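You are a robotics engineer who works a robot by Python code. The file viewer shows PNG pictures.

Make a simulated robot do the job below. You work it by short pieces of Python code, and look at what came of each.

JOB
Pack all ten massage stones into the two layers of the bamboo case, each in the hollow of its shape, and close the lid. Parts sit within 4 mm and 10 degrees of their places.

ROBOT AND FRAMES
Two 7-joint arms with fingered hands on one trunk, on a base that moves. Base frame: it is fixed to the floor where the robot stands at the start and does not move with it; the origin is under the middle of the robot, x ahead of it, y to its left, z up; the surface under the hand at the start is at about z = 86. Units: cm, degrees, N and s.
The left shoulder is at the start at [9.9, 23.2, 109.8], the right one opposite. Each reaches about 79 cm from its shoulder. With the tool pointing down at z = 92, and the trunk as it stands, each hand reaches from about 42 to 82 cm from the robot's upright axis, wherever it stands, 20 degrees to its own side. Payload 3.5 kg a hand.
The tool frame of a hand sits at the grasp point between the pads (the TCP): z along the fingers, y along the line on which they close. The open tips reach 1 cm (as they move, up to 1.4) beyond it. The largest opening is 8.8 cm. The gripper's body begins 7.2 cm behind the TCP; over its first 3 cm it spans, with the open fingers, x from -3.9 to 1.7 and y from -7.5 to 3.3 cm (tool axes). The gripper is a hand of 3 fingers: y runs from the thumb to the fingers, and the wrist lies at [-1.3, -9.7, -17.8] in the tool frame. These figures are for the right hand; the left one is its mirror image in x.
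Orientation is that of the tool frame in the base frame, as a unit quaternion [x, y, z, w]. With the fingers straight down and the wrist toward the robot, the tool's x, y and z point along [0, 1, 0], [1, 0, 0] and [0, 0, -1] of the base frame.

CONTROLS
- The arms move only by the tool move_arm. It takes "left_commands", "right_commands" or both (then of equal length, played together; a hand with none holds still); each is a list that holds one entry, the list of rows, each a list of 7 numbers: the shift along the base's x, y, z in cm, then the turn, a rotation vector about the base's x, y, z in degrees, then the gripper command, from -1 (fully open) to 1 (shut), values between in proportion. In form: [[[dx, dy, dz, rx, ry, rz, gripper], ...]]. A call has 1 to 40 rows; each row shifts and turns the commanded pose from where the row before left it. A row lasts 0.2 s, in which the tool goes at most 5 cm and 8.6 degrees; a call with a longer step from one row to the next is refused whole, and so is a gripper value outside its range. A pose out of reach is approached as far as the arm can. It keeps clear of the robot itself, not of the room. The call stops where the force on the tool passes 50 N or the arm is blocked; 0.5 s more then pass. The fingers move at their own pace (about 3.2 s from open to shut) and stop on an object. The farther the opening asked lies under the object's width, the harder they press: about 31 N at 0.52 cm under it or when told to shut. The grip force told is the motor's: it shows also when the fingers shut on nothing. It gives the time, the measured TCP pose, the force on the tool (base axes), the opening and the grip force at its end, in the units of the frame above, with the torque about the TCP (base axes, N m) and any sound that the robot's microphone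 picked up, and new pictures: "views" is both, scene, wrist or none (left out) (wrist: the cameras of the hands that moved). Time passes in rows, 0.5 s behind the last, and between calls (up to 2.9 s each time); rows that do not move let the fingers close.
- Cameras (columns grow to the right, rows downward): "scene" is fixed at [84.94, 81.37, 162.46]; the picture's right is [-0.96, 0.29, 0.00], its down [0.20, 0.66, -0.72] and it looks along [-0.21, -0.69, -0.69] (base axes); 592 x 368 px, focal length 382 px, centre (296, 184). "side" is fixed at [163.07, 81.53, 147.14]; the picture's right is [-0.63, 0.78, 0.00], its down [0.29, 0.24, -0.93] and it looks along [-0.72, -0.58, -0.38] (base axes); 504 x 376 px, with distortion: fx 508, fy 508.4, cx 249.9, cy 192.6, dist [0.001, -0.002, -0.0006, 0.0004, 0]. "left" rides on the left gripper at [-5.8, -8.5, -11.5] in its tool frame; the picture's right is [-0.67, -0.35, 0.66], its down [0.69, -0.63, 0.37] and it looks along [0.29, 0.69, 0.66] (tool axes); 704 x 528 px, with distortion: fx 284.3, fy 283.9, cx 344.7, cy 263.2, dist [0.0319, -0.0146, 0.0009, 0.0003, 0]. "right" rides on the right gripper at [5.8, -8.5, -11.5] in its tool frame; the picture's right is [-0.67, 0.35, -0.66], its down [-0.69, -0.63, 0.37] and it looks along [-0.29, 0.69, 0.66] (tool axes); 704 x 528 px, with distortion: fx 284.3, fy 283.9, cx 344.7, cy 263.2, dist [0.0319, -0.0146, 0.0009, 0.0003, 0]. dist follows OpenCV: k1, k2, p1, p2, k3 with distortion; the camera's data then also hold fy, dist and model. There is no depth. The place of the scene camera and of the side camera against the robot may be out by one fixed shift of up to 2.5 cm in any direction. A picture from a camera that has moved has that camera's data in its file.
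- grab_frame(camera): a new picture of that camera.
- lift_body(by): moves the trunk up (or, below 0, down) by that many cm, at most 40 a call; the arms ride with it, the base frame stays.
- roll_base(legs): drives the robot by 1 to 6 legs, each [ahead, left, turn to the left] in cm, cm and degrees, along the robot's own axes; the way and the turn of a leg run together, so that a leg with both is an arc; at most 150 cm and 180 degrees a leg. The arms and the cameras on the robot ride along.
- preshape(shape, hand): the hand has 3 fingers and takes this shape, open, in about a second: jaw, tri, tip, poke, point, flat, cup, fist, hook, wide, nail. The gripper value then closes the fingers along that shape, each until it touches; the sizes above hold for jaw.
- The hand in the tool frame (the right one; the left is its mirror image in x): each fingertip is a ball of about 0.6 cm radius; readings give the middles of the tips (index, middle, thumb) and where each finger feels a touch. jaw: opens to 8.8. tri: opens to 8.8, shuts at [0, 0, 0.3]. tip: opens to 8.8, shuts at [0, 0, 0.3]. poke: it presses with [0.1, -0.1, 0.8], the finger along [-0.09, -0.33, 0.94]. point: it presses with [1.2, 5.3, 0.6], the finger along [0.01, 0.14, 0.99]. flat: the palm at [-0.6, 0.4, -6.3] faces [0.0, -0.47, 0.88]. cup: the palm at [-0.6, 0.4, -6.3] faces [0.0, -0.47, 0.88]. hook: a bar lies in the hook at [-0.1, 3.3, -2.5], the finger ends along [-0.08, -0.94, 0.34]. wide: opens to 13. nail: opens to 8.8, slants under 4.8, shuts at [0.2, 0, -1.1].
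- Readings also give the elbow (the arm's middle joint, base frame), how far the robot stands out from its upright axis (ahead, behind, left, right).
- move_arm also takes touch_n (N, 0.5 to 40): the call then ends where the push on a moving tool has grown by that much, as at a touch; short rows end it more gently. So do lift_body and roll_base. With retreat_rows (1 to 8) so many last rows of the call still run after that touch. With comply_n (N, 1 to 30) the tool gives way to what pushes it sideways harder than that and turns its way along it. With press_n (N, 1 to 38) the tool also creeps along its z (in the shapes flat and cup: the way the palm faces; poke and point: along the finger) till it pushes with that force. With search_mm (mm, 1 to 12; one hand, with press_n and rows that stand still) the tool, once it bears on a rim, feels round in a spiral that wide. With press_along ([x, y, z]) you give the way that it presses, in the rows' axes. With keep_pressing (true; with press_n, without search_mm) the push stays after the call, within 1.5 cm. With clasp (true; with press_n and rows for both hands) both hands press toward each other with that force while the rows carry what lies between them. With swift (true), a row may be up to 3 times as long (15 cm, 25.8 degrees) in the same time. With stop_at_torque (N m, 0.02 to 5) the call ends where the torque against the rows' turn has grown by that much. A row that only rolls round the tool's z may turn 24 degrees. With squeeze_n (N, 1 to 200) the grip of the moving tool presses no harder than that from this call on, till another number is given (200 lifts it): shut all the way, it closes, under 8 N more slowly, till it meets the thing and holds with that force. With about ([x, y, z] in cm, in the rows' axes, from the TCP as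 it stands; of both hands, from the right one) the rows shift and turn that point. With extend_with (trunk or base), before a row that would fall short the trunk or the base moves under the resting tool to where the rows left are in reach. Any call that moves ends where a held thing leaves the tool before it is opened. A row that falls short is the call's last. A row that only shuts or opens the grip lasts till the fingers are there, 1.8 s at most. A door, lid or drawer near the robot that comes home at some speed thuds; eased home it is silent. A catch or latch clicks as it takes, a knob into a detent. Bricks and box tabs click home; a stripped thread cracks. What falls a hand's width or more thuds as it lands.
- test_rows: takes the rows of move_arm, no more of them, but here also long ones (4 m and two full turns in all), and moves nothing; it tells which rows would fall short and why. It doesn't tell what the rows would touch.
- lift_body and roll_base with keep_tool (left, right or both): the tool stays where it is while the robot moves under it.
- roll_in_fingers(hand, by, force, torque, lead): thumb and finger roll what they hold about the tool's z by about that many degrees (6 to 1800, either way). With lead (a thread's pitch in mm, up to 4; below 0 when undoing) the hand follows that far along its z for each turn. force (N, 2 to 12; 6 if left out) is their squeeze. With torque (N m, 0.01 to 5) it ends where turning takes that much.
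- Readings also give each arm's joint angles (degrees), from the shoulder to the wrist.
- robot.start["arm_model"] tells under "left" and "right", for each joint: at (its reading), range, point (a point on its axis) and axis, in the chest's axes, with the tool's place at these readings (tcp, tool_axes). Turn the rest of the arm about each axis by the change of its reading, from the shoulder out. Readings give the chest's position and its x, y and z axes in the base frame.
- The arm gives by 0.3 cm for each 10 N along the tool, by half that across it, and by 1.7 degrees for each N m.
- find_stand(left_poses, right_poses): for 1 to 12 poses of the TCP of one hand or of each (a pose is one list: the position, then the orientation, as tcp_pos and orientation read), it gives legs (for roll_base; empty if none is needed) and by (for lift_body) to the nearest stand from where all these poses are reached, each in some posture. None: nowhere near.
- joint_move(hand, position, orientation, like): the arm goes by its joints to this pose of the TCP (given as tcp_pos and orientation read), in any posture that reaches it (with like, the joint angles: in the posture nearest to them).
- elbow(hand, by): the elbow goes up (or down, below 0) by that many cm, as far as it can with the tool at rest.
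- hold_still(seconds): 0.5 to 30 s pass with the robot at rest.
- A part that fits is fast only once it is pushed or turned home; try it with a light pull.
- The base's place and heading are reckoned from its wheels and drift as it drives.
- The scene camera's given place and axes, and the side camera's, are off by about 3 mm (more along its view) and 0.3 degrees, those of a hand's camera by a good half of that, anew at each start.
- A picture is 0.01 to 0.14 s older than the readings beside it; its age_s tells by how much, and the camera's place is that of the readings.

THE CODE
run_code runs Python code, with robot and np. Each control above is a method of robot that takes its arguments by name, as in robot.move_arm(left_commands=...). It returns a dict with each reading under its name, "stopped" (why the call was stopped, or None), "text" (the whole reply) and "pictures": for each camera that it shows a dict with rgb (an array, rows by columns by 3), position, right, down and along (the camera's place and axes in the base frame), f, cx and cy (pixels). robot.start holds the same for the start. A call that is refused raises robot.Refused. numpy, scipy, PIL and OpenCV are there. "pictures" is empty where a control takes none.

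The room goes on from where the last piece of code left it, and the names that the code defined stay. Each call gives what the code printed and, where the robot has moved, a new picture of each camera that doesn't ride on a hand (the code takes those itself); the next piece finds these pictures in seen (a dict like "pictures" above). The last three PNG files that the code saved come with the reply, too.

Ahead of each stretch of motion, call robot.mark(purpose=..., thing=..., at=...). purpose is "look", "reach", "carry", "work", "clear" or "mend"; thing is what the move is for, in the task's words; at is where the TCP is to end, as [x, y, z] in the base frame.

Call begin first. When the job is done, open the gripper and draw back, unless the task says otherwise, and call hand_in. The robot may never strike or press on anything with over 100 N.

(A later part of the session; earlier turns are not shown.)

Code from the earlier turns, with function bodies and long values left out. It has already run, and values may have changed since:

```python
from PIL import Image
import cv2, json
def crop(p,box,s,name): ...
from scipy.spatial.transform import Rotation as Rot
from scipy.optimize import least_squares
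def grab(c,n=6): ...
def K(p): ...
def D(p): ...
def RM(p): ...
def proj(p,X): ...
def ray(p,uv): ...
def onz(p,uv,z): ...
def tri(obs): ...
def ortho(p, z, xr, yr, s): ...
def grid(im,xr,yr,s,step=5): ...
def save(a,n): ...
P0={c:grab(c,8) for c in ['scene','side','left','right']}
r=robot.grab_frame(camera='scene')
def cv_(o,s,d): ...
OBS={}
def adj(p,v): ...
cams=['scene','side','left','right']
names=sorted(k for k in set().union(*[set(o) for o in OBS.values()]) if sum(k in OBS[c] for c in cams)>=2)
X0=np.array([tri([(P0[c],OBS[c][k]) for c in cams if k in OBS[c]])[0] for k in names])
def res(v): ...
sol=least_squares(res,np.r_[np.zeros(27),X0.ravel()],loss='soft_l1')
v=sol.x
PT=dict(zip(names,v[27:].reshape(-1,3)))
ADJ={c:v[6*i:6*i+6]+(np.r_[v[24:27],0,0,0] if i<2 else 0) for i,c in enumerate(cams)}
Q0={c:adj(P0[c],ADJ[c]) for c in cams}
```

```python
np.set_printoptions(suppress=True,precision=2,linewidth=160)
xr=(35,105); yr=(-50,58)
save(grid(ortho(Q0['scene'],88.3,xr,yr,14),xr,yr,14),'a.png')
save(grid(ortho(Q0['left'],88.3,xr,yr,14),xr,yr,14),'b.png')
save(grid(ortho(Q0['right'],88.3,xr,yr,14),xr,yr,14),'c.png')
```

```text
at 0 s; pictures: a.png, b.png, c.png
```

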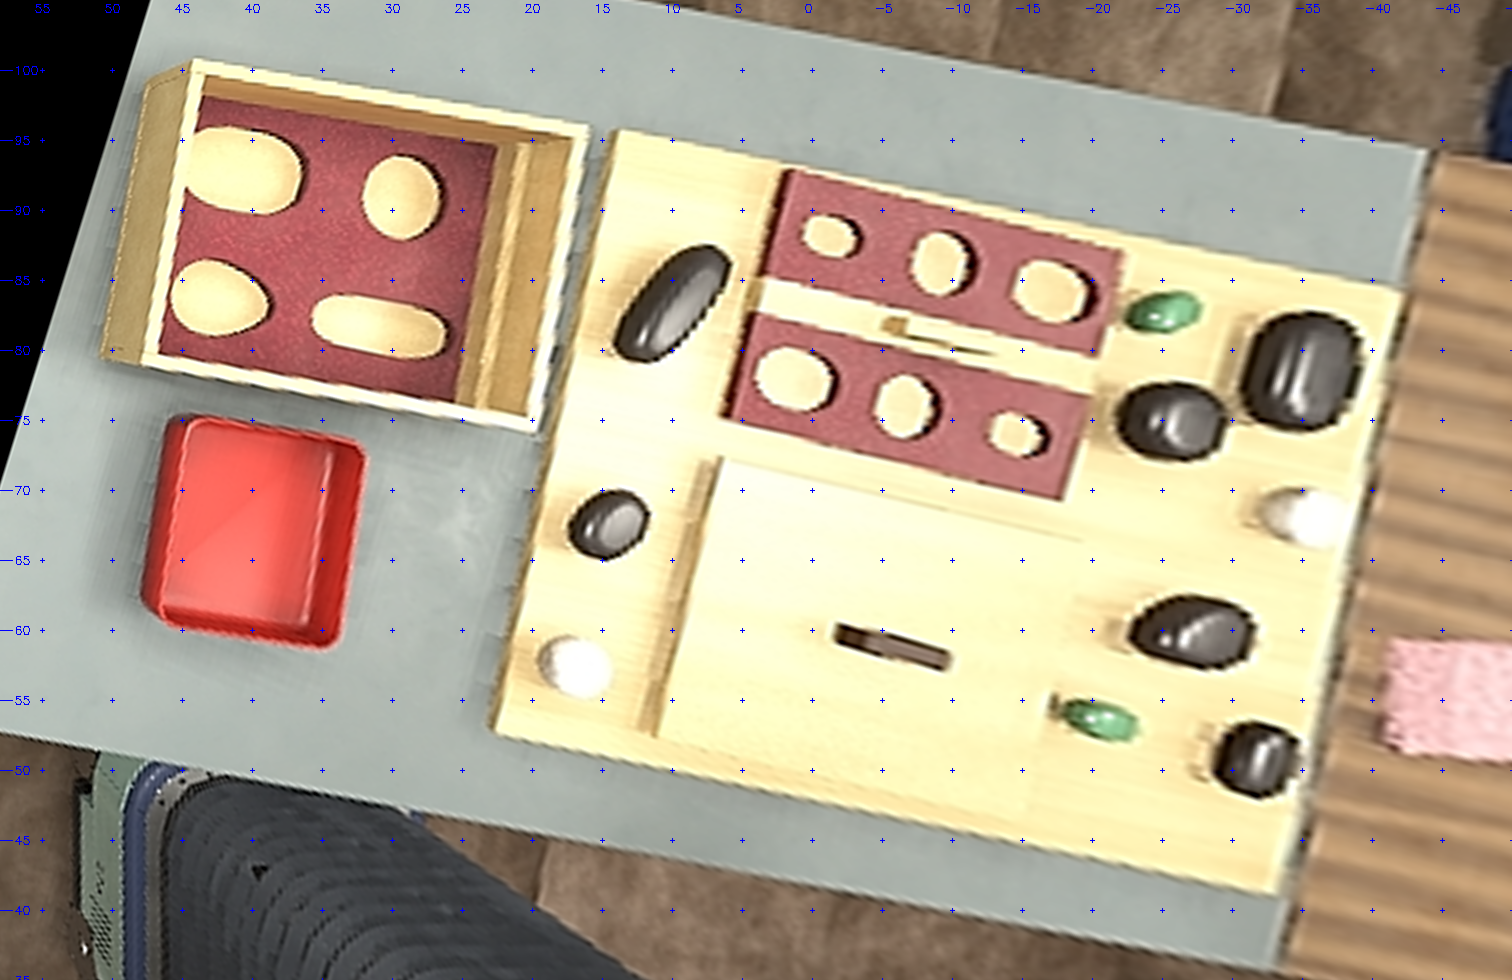

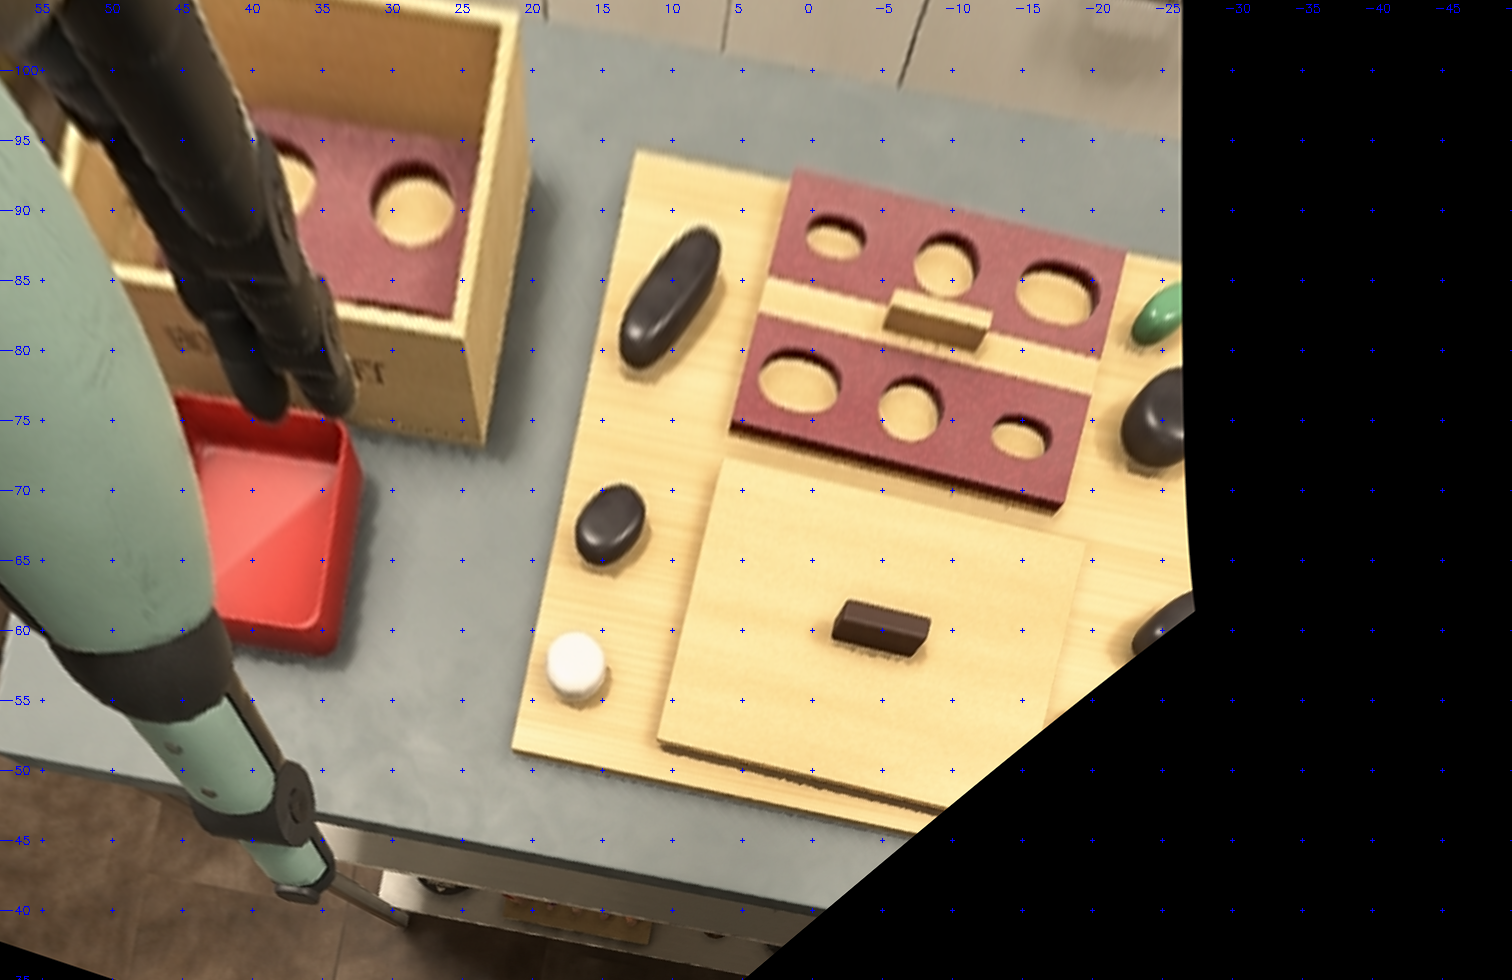

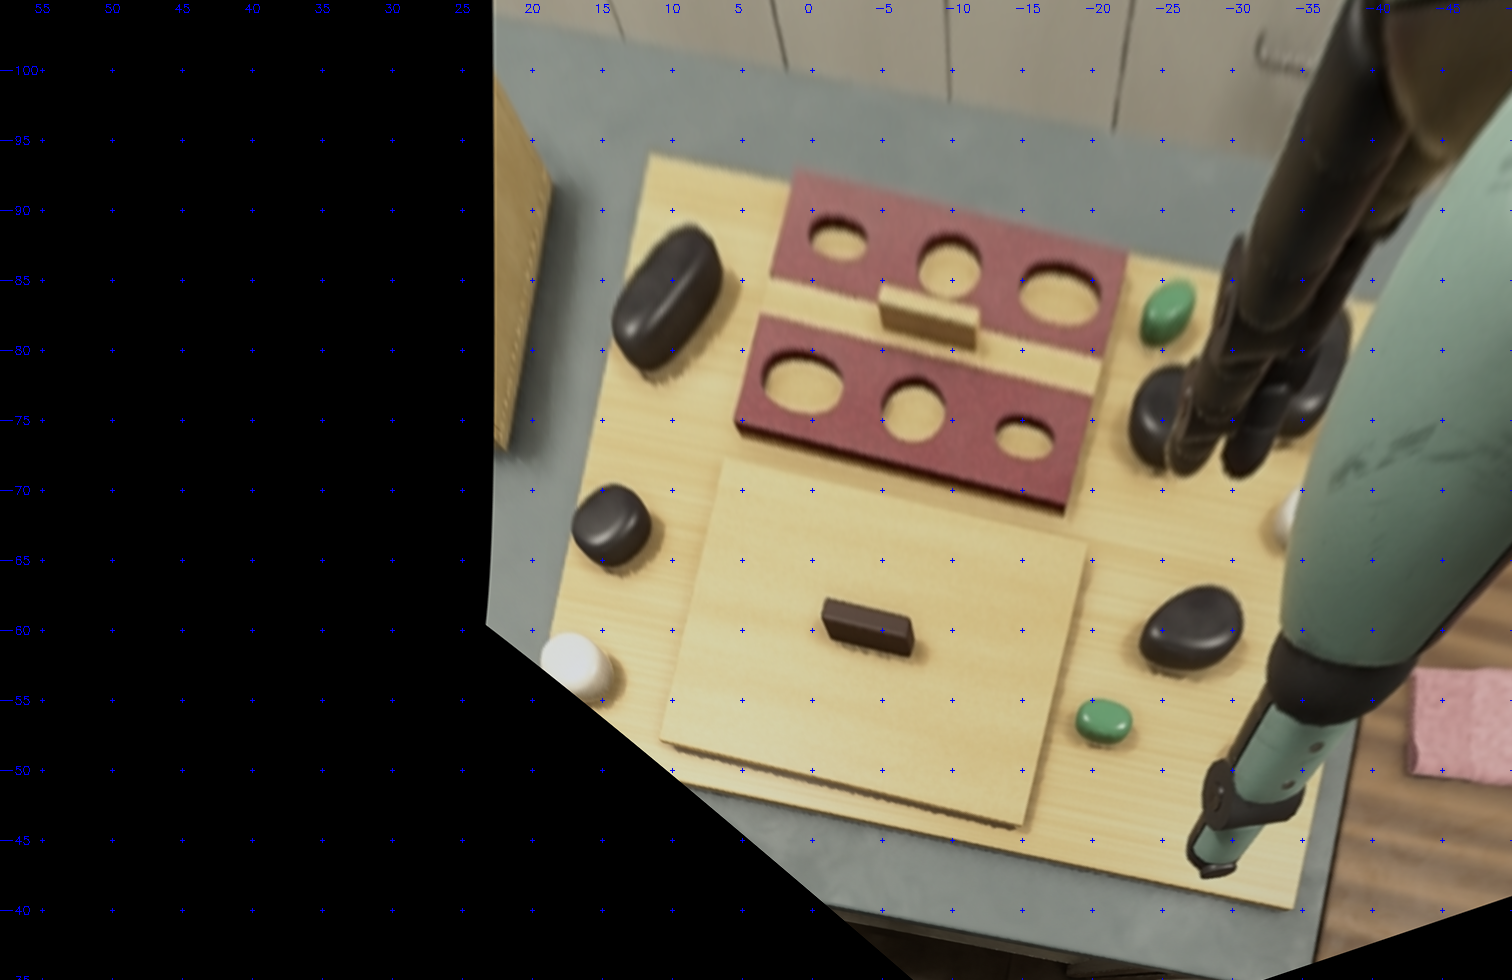

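```python
def plane_view(p,o,ex,ey,ar,br,s):
    a=ar[0]+(np.arange(int((ar[1]-ar[0])*s))+.5)/s; b=br[0]+(np.arange(int((br[1]-br[0])*s))+.5)/s
    A,B=np.meshgrid(a,b); X=np.array(o)+A[...,None]*np.array(ex)+B[...,None]*np.array(ey)
    uv=proj(p,X).astype(np.float32); im=cv2.remap(p['rgb'],uv[...,0],uv[...,1],cv2.INTER_CUBIC)
    for x in np.arange(np.ceil(ar[0]/2)*2,ar[1],2):
        cv2.putText(im,f'{x:.0f}',(int((x-ar[0])*s)-5,12),0,.4,(0,0,255),1)
        for y in np.arange(np.ceil(br[0]/2)*2,br[1],2):
            cv2.drawMarker(im,(int((x-ar[0])*s),int((y-br[0])*s)),(255,0,0),0,4,1)
    for y in np.arange(np.ceil(br[0]/2)*2,br[1],2): cv2.putText(im,f'{y:.0f}',(2,int((y-br[0])*s)+4),0,.4,(0,0,255),1)
    return im
S=robot.start
ims=[]
for c in('scene','side'):
    row=[]
    for h in('left','right'):
        R=Rot.from_quat(S[h+'_orientation']).as_matrix()
        row.append(plane_view(Q0[c],S[h+'_tcp_pos'],R[:,1],R[:,2],(-14,10),(-20,3),26))
    ims.append(np.hstack(row))
save(np.vstack(ims),'a.png')
crop(P0['scene'],(290,0,592,330),4,'b.png')
crop(P0['side'],(170,0,504,260),4,'c.png')
```

```text
at 0 s; pictures: a.png, b.png, c.png
```

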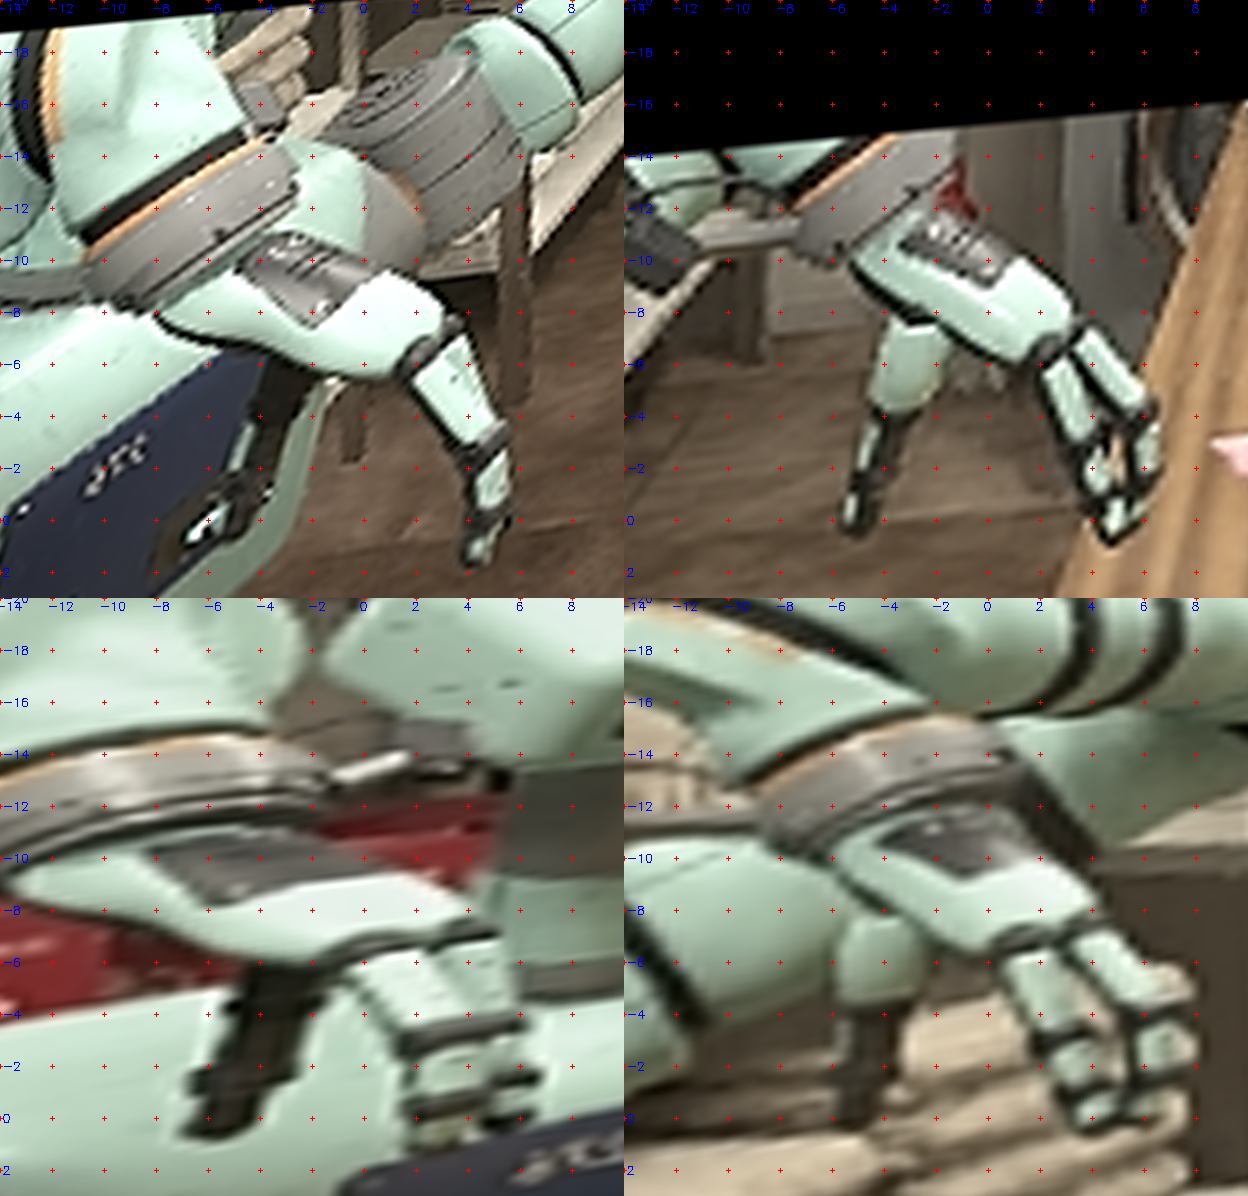

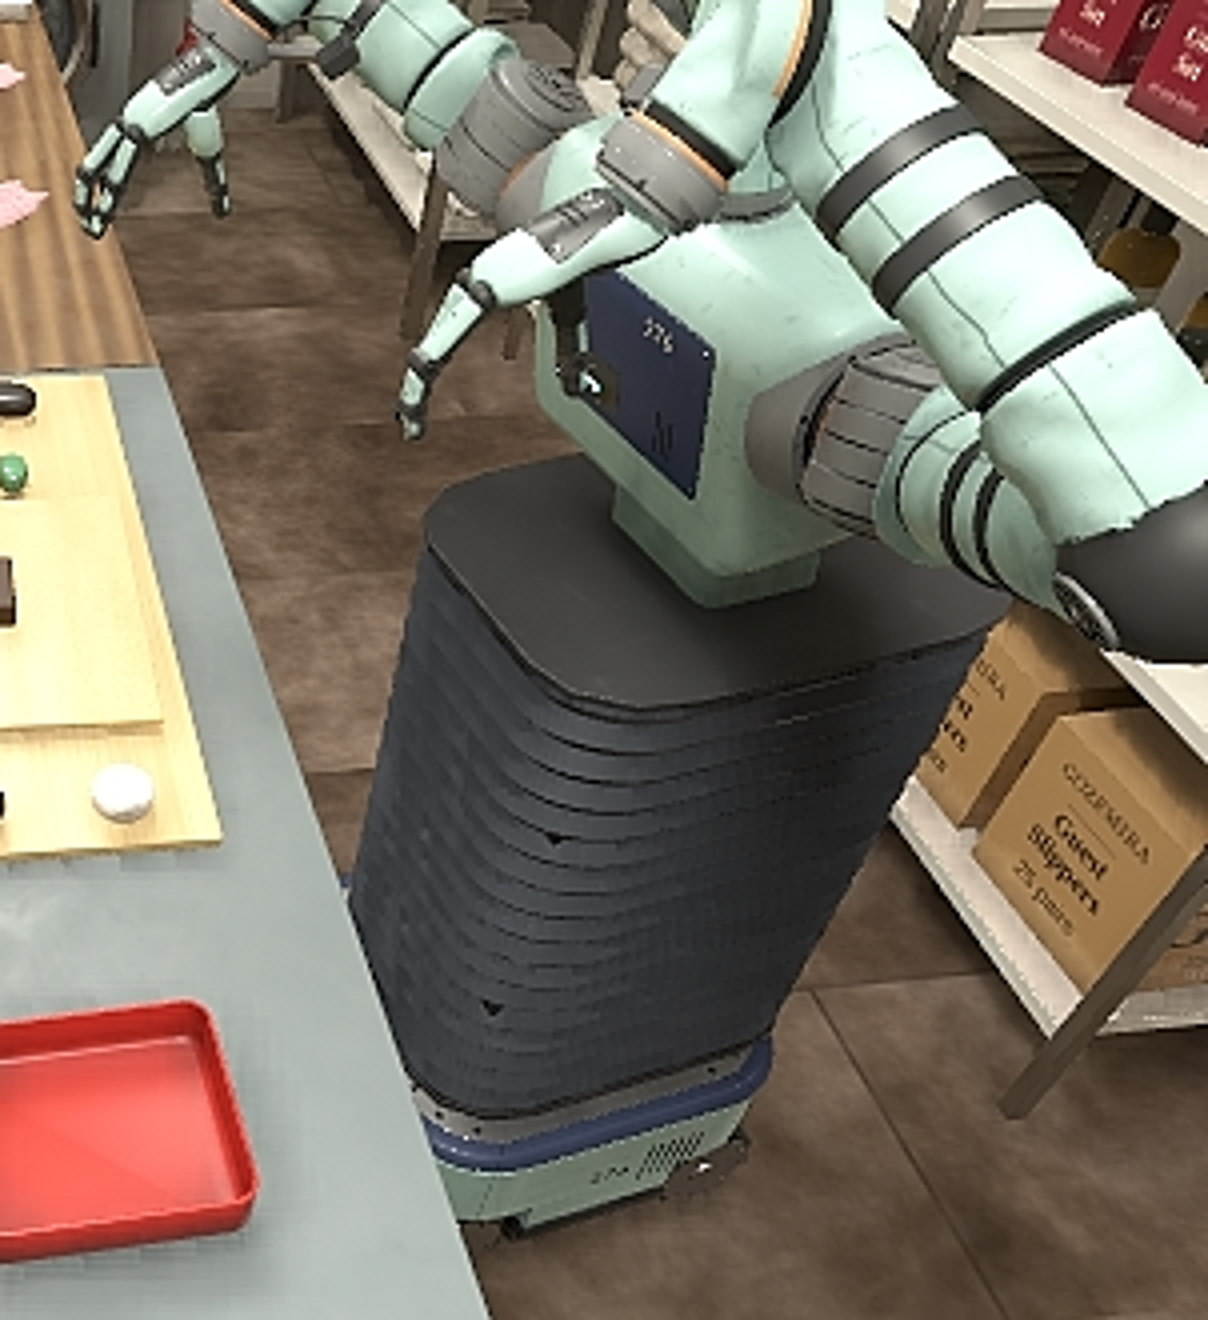

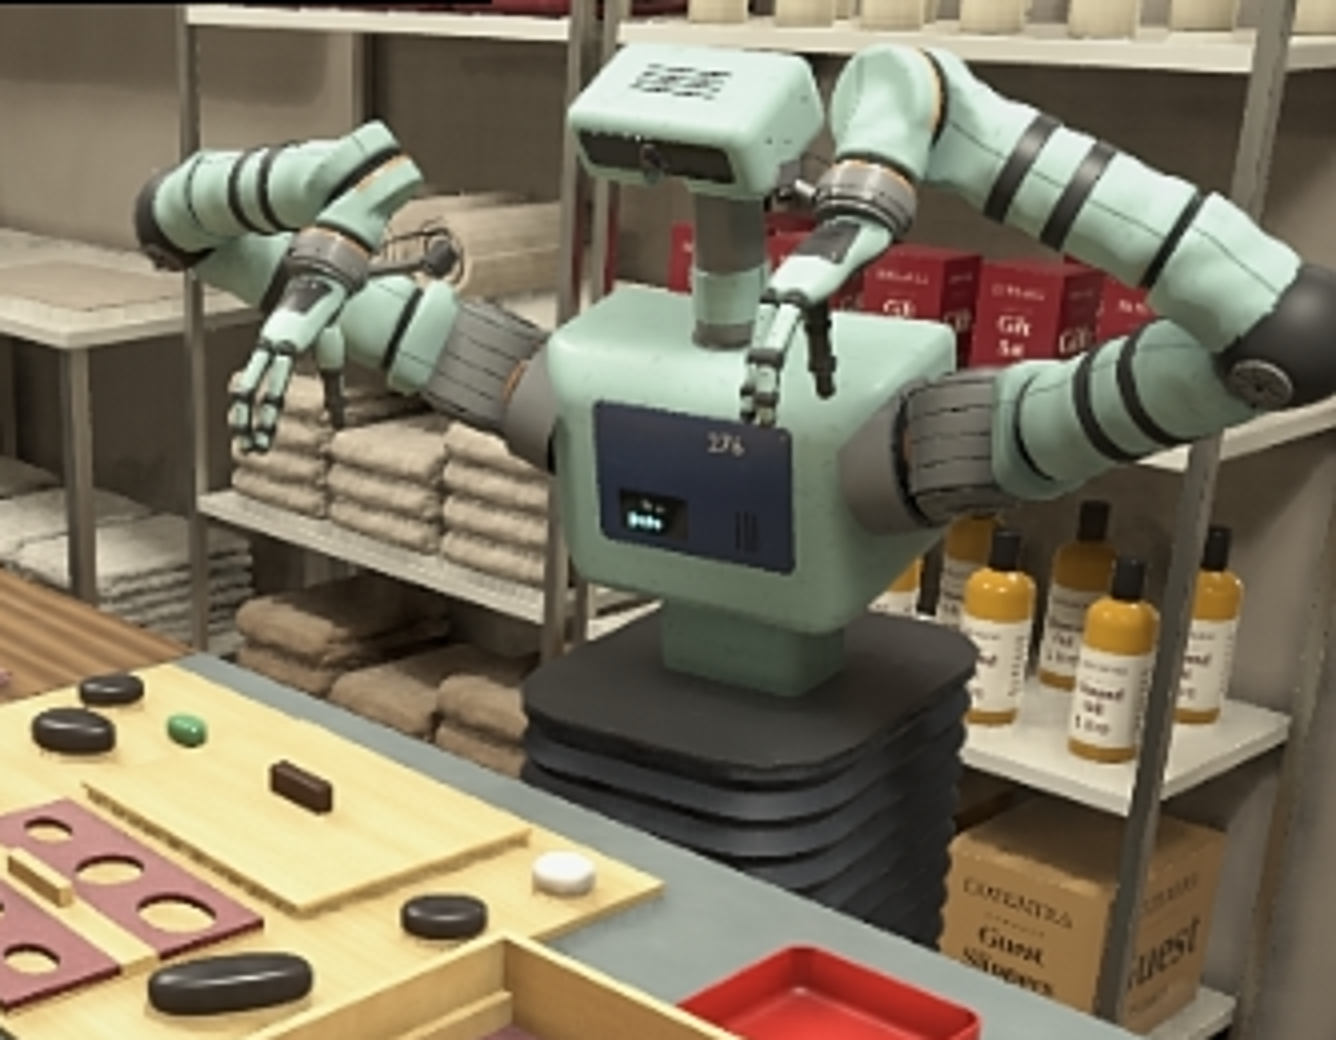

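```python
from scipy.ndimage import map_coordinates, gaussian_filter1d
from scipy.spatial import ConvexHull
print('base',onz(Q0['scene'],[(405,305),(476,283)],4), onz(Q0['scene'],[(397,286),(410,292),(482,266)],17))
print('top plate',onz(Q0['scene'],[(396,131),(432,173),(460,176),(541,152)],88))
print('table edge',onz(Q0['scene'],[(330,92),(423,367)],86.5))
def spow(x,e): return np.sign(x)*np.abs(x)**e
def outline(a,b,n,t,N=72):
    th=np.linspace(0,2*np.pi,N,endpoint=False)
    r=(np.abs(np.cos(th))**n+np.abs(np.sin(th))**n)**(-1/n)
    x=r*np.cos(th); y=r*np.sin(th)*(1-t*x)
    return np.c_[a*x,b*y]
def stone_pts(a,b,c,n,m,t,N=48,M=15):
    o=outline(a,b,n,t,N); ph=np.linspace(-1.35,1.35,M)
    r=(np.abs(np.cos(ph))**m+np.abs(np.sin(ph))**m)**(-1/m)
    return np.vstack([np.c_[o*ri*np.cos(p),np.full(N,c*ri*np.sin(p))] for ri,p in zip(r,ph)])
def Rz(d): return Rot.from_euler('z',d,degrees=True).as_matrix()
def hull_sd(uv,pts):
    e=ConvexHull(uv).equations
    return (pts@e[:,:2].T+e[:,2]).max(1)
def hull_samples(uv,step=1.0,nmax=120):
    h=uv[ConvexHull(uv).vertices]; h=np.vstack([h,h[:1]])
    L=np.r_[0,np.cumsum(np.linalg.norm(np.diff(h,axis=0),axis=1))]
    n=int(min(nmax,max(20,L[-1]/step))); s=np.linspace(0,L[-1],n,endpoint=False)
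    P=np.c_[np.interp(s,L,h[:,0]),np.interp(s,L,h[:,1])]
    T=np.roll(P,-1,0)-np.roll(P,1,0); T/=np.linalg.norm(T,axis=1,keepdims=True)
    return P,np.c_[T[:,1],-T[:,0]]
def edge_search(ch,P,Nn,rng,thr,sign=1,sig=.6):
    s=np.arange(-rng-1,rng+1.01,.25)
    X=P[:,None,:]+s[None,:,None]*Nn[:,None,:]
    v=map_coordinates(ch,[X[...,1],X[...,0]],order=1,mode='nearest')
    g=gaussian_filter1d(v,sig*4,axis=1,order=1)*4
    g=np.abs(g) if sign==0 else g*sign
    g[:,:3]=0; g[:,-3:]=0
    i=g.argmax(1); k=np.arange(len(P)); gm=g[k,i]
    ok=(gm>thr)&(i>3)&(i<len(s)-4); i=np.clip(i,1,len(s)-2)
    den=g[k,i-1]-2*gm+g[k,i+1]; d=np.where(np.abs(den)>1e-9,.5*(g[k,i-1]-g[k,i+1])/(den-1e-12),0)
    E=P+(s[i]+.25*np.clip(d,-1,1))[:,None]*Nn
    H,W=ch.shape; ok&=(E[:,0]>2)&(E[:,0]<W-3)&(E[:,1]>2)&(E[:,1]<H-3)
    return E,ok
def col(p,X): return np.stack([map_coordinates(p['rgb'][...,i].astype(float),[X[:,1],X[:,0]],order=1,mode='nearest') for i in range(3)],1)
def chan(p,kind):
    f=p['rgb'].astype(float); Y=f@[.3,.59,.11]
    return {'k':Y,'g':f[...,0],'w':f[...,0]*.8-f[...,2]}[kind]
def stone_edges(p,X,kind,rng=3,off=2):
    uv=proj(p,X)
    if uv.min()<-500: return np.zeros((0,2))
    Pp,Nn=hull_samples(uv); E,ok=edge_search(chan(p,kind),Pp,Nn,rng,5 if kind=='w' else 10)
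    o=col(p,E+off*Nn); ok&=(o[:,0]-o[:,2]>25)&(o[:,0]>90)
    return E[ok]
ZB=87.13
ST={ # x,y,yaw,type
'long':[83.5,10,-30,'long'],'ov1':[67.5,14.5,-40,'ov'],'w1':[57.5,17,0,'w'],'g1':[82.7,-25.3,-50,'g'],'round':[75,-25.5,0,'round'],
'big':[78.5,-35,-12,'big'],'w2':[68,-35.3,0,'w'],'egg':[60,-27,120,'egg'],'g2':[53.5,-20.7,85,'g'],'ov2':[50.7,-31.7,-10,'ov']}
SH={'long':[5,1.8,1.3,2.6,3,0],'ov':[2.7,2.1,1,2.3,3,0],'w':[2.1,2.1,.9,2,3,0],'g':[1.9,1.3,.8,2.3,3,0],'round':[2.8,2.8,1.2,2,3,0],'big':[4.3,2.8,1.3,2.6,3,0],'egg':[3.5,2.5,1.2,2.1,3,.2]}
KIND={'long':'k','ov':'k','w':'w','g':'g','round':'k','big':'k','egg':'k'}
def stoneX(name,pose=None,sh=None):
    x,y,yaw=(pose if pose is not None else ST[name][:3]); sh=SH[ST[name][3]] if sh is None else sh
    return stone_pts(*sh)@Rz(yaw).T+[x,y,ZB+sh[2]]
def fit_type(ty,views,its=3,verbose=True):
    nm=[k for k in ST if ST[k][3]==ty]
    for it in range(its):
        E={(k,i):stone_edges(p,stoneX(k),KIND[ty],3 if it==0 else 2) for k in nm for i,p in enumerate(views)}
        def res(v):
            sh=v[:6]; out=[(sh[3]-2.2)/.5,(sh[4]-3)/.7,sh[5]/(.3 if ty=='egg' else .003)]
            if ty in('w',): out+=[(sh[0]-sh[1])/.003,(sh[3]-2)/.003]
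            for j,k in enumerate(nm):
                X=stoneX(k,v[6+3*j:9+3*j],sh); out.append((v[8+3*j]-ST[k][2])/100)
                for i,p in enumerate(views):
                    if len(E[k,i])>8: out+=list(hull_sd(proj(p,X),E[k,i])/.5)
            return np.array(out)
        s=least_squares(res,np.r_[SH[ty],np.ravel([ST[k][:3] for k in nm])],loss='cauchy',diff_step=None,x_scale=np.r_[[.1]*6,[.1,.1,3]*len(nm)],max_nfev=25)
        SH[ty]=list(s.x[:6])
        for j,k in enumerate(nm): ST[k][:3]=s.x[6+3*j:9+3*j]
    if verbose: print(ty,np.round(SH[ty],2),{k:np.round(ST[k][:3],2) for k in nm},'rms',np.median(np.abs(s.fun))*.5)
V0=[Q0[c] for c in cams]
for ty in SH: fit_type(ty,V0)
def overlay(p,curves,box=None,s=3,pts=None):
    H,W=p['rgb'].shape[:2]; box=box or (0,0,W,H)
    im=np.array(Image.fromarray(p['rgb']).crop(box).resize((int((box[2]-box[0])*s),int((box[3]-box[1])*s)),Image.BICUBIC))
    for uv in curves:
        if np.abs(uv).max()>5000: continue
        cv2.polylines(im,[(((uv+.5-box[:2])*s-.5)*16).astype(np.int32)],True,(0,255,255),1,cv2.LINE_AA,4)
    if pts is not None:
        for q in pts: cv2.circle(im,tuple(((q+.5-box[:2])*s).astype(int)),1,(255,0,255),-1)
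    return im
def hullc(uv): return uv[ConvexHull(uv).vertices] if uv.min()>-5000 else uv
save(overlay(Q0['scene'],[hullc(proj(Q0['scene'],stoneX(k))) for k in ST],(170,85,350,225),7),'a.png')
save(overlay(Q0['side'],[hullc(proj(Q0['side'],stoneX(k))) for k in ST],(90,155,340,270),6),'b.png')
save(overlay(Q0['right'],[hullc(proj(Q0['right'],stoneX(k))) for k in ST],(0,0,420,350),3),'c.png')
```

```text
base [[ 12.1   15.45   4.  ]
 [-25.22  15.31   4.  ]] [[ 17.04  12.09  17.  ]
 [ 13.17  16.26  17.  ]
 [-24.03  14.26  17.  ]]
top plate [[ 23.72  -4.23  88.  ]
 [ 23.51  16.79  88.  ]
 [ 16.61  20.21  88.  ]
 [-13.3   18.18  88.  ]]
table edge [[ 34.43 -35.23  86.5 ]
 [ 53.29  62.51  86.5 ]]
long [4.92 1.77 1.37 2.83 3.54 0.  ] {'long': array([ 83.27,  10.17, -37.97])} rms 0.1752119288034777
ov [2.77 2.   1.05 2.31 3.41 0.  ] {'ov1': array([ 67.51,  14.38, -46.15]), 'ov2': array([ 50.66, -31.83, -17.95])} rms 0.184713129296739
w [ 2.05  2.05  1.69  2.    0.5  -0.  ] {'w1': array([ 57.38,  16.9 , -15.49]), 'w2': array([  67.88,  -35.43, -155.71])} rms 0.2356024770114118
g [ 1.99  1.26  1.1   2.33  3.18 -0.  ] {'g1': array([ 82.62, -25.31, -64.03]), 'g2': array([ 53.46, -20.83,  76.55])} rms 0.14124198096953045
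round [ 2.79  2.81  1.38  2.12  3.7  -0.  ] {'round': array([ 74.87, -25.39,  -5.85])} rms 0.18570957823434742
big [ 4.33  2.91  1.42  2.56  3.18 -0.  ] {'big': array([ 78.4 , -34.67, -16.47])} rms 0.18521424920639618
code7:15: RuntimeWarning: divide by zero encountered in power
  r=(np.abs(np.cos(ph))**m+np.abs(np.sin(ph))**m)**(-1/m)
code7:16: RuntimeWarning: invalid value encountered in multiply
  return np.vstack([np.c_[o*ri*np.cos(p),np.full(N,c*ri*np.sin(p))] for ri,p in zip(r,ph)])
code7:16: RuntimeWarning: invalid value encountered in scalar multiply
  return np.vstack([np.c_[o*ri*np.cos(p),np.full(N,c*ri*np.sin(p))] for ri,p in zip(r,ph)])
code7:59: RuntimeWarning: invalid value encountered in matmul
  return stone_pts(*sh)@Rz(yaw).T+[x,y,ZB+sh[2]]
Traceback (most recent call last):
  File "code7", line 77, in <module>
    for ty in SH: fit_type(ty,V0)
                  ~~~~~~~~^^^^^^^
  File "code7", line 72, in fit_type
    s=least_squares(res,np.r_[SH[ty],np.ravel([ST[k][:3] for k in nm])],loss='cauchy',diff_step=None,x_scale=np.r_[[.1]*6,[.1,.1,3]*len(nm)],max_nfev=25)
  File "code7", line 70, in res
    if len(E[k,i])>8: out+=list(hull_sd(proj(p,X),E[k,i])/.5)
                                ~~~~~~~^^^^^^^^^^^^^^^^^^
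  File "code7", line 19, in hull_sd
    e=ConvexHull(uv).equations
      ~~~~~~~~~~^^^^
ValueError: Points cannot contain NaN
at 0 s; pictures: none, as the robot has not moved
```

```python
def fit_type(ty,views,its=3,verbose=True):
    nm=[k for k in ST if ST[k][3]==ty]
    for it in range(its):
        E={(k,i):stone_edges(p,stoneX(k),KIND[ty],3 if it==0 else 2) for k in nm for i,p in enumerate(views)}
        def res(v):
            sh=v[:6]; out=[(sh[3]-2.2)/.5,(sh[4]-3.3)/.3,sh[5]/(.3 if ty=='egg' else .003)]
            if ty in('w',): out+=[(sh[0]-sh[1])/.003,(sh[3]-2)/.003]
            for j,k in enumerate(nm):
                X=stoneX(k,v[6+3*j:9+3*j],sh); out.append((v[8+3*j]-ST[k][2])/30)
                for i,p in enumerate(views):
                    if len(E[k,i])>8: out+=list(hull_sd(proj(p,X),E[k,i])/.5)
            return np.array(out)
        lo=np.r_[[.5,.5,.5,1.7,2,-.5],[-1e3]*3*len(nm)]; hi=np.r_[[7,5,2,4,5,.5],[1e3]*3*len(nm)]
        s=least_squares(res,np.r_[SH[ty],np.ravel([ST[k][:3] for k in nm])],bounds=(lo,hi),loss='soft_l1',x_scale=np.r_[[.1]*6,[.1,.1,3]*len(nm)],max_nfev=25)
        SH[ty]=list(s.x[:6])
        for j,k in enumerate(nm): ST[k][:3]=s.x[6+3*j:9+3*j]
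    if verbose: print(ty,np.round(SH[ty],2),{k:np.round(ST[k][:3],2) for k in nm},'med',np.round(np.median(np.abs(s.fun))*.5,2))
SH['w']=[2.1,2.1,1,2,3.3,0]; SH['egg']=[3.5,2.5,1.3,2.1,3.3,.2]; ST['w2'][2]=0; ST['w1'][2]=0
ST['egg'][:3]=[60,-27,110]
for ty in SH: fit_type(ty,V0)
def overlay(p,curves,box=None,s=3,pts=None):
    H,W=p['rgb'].shape[:2]; box=box or (0,0,W,H)
    im=np.array(Image.fromarray(p['rgb']).crop(box).resize((int((box[2]-box[0])*s),int((box[3]-box[1])*s)),Image.BICUBIC))
    for uv in curves:
        if np.abs(uv).max()>5000: continue
        cv2.polylines(im,[(((uv+.5-box[:2])*s-.5)*16).astype(np.int32)],True,(0,255,255),1,cv2.LINE_AA,4)
    if pts is not None:
        for q in pts: cv2.circle(im,tuple(int(t) for t in (q+.5-box[:2])*s),1,(255,0,255),-1)
    return im
def hullc(uv): return uv[ConvexHull(uv).vertices] if uv.min()>-5000 else uv
save(overlay(Q0['scene'],[hullc(proj(Q0['scene'],stoneX(k))) for k in ST],(170,85,350,225),7),'a.png')
save(overlay(Q0['side'],[hullc(proj(Q0['side'],stoneX(k))) for k in ST],(90,155,340,270),6),'b.png')
save(overlay(Q0['right'],[hullc(proj(Q0['right'],stoneX(k))) for k in ST],(0,0,420,350),3),'c.png')
```

```text
long [4.93 1.77 1.37 2.82 3.54 0.  ] {'long': array([ 83.27,  10.17, -37.93])} med 0.18
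ov [2.76 1.99 1.05 2.34 3.4  0.  ] {'ov1': array([ 67.51,  14.38, -45.92]), 'ov2': array([ 50.67, -31.83, -15.89])} med 0.19
w [1.96 1.96 1.36 2.   2.   0.  ] {'w1': array([ 57.5 ,  16.88, -23.86]), 'w2': array([ 67.89, -35.28,  12.58])} med 0.49
g [ 1.99  1.26  1.1   2.32  3.26 -0.  ] {'g1': array([ 82.63, -25.32, -63.72]), 'g2': array([ 53.46, -20.83,  76.44])} med 0.15
round [ 2.81  2.8   1.38  2.12  3.67 -0.  ] {'round': array([ 74.86, -25.4 ,   0.93])} med 0.21
big [ 4.32  2.89  1.41  2.53  3.28 -0.  ] {'big': array([ 78.4 , -34.69, -16.37])} med 0.19
egg [3.6  2.47 1.35 1.97 3.49 0.22] {'egg': array([ 59.81, -26.89, 100.72])} med 0.18
at 0 s; pictures: a.png, b.png, c.png
```

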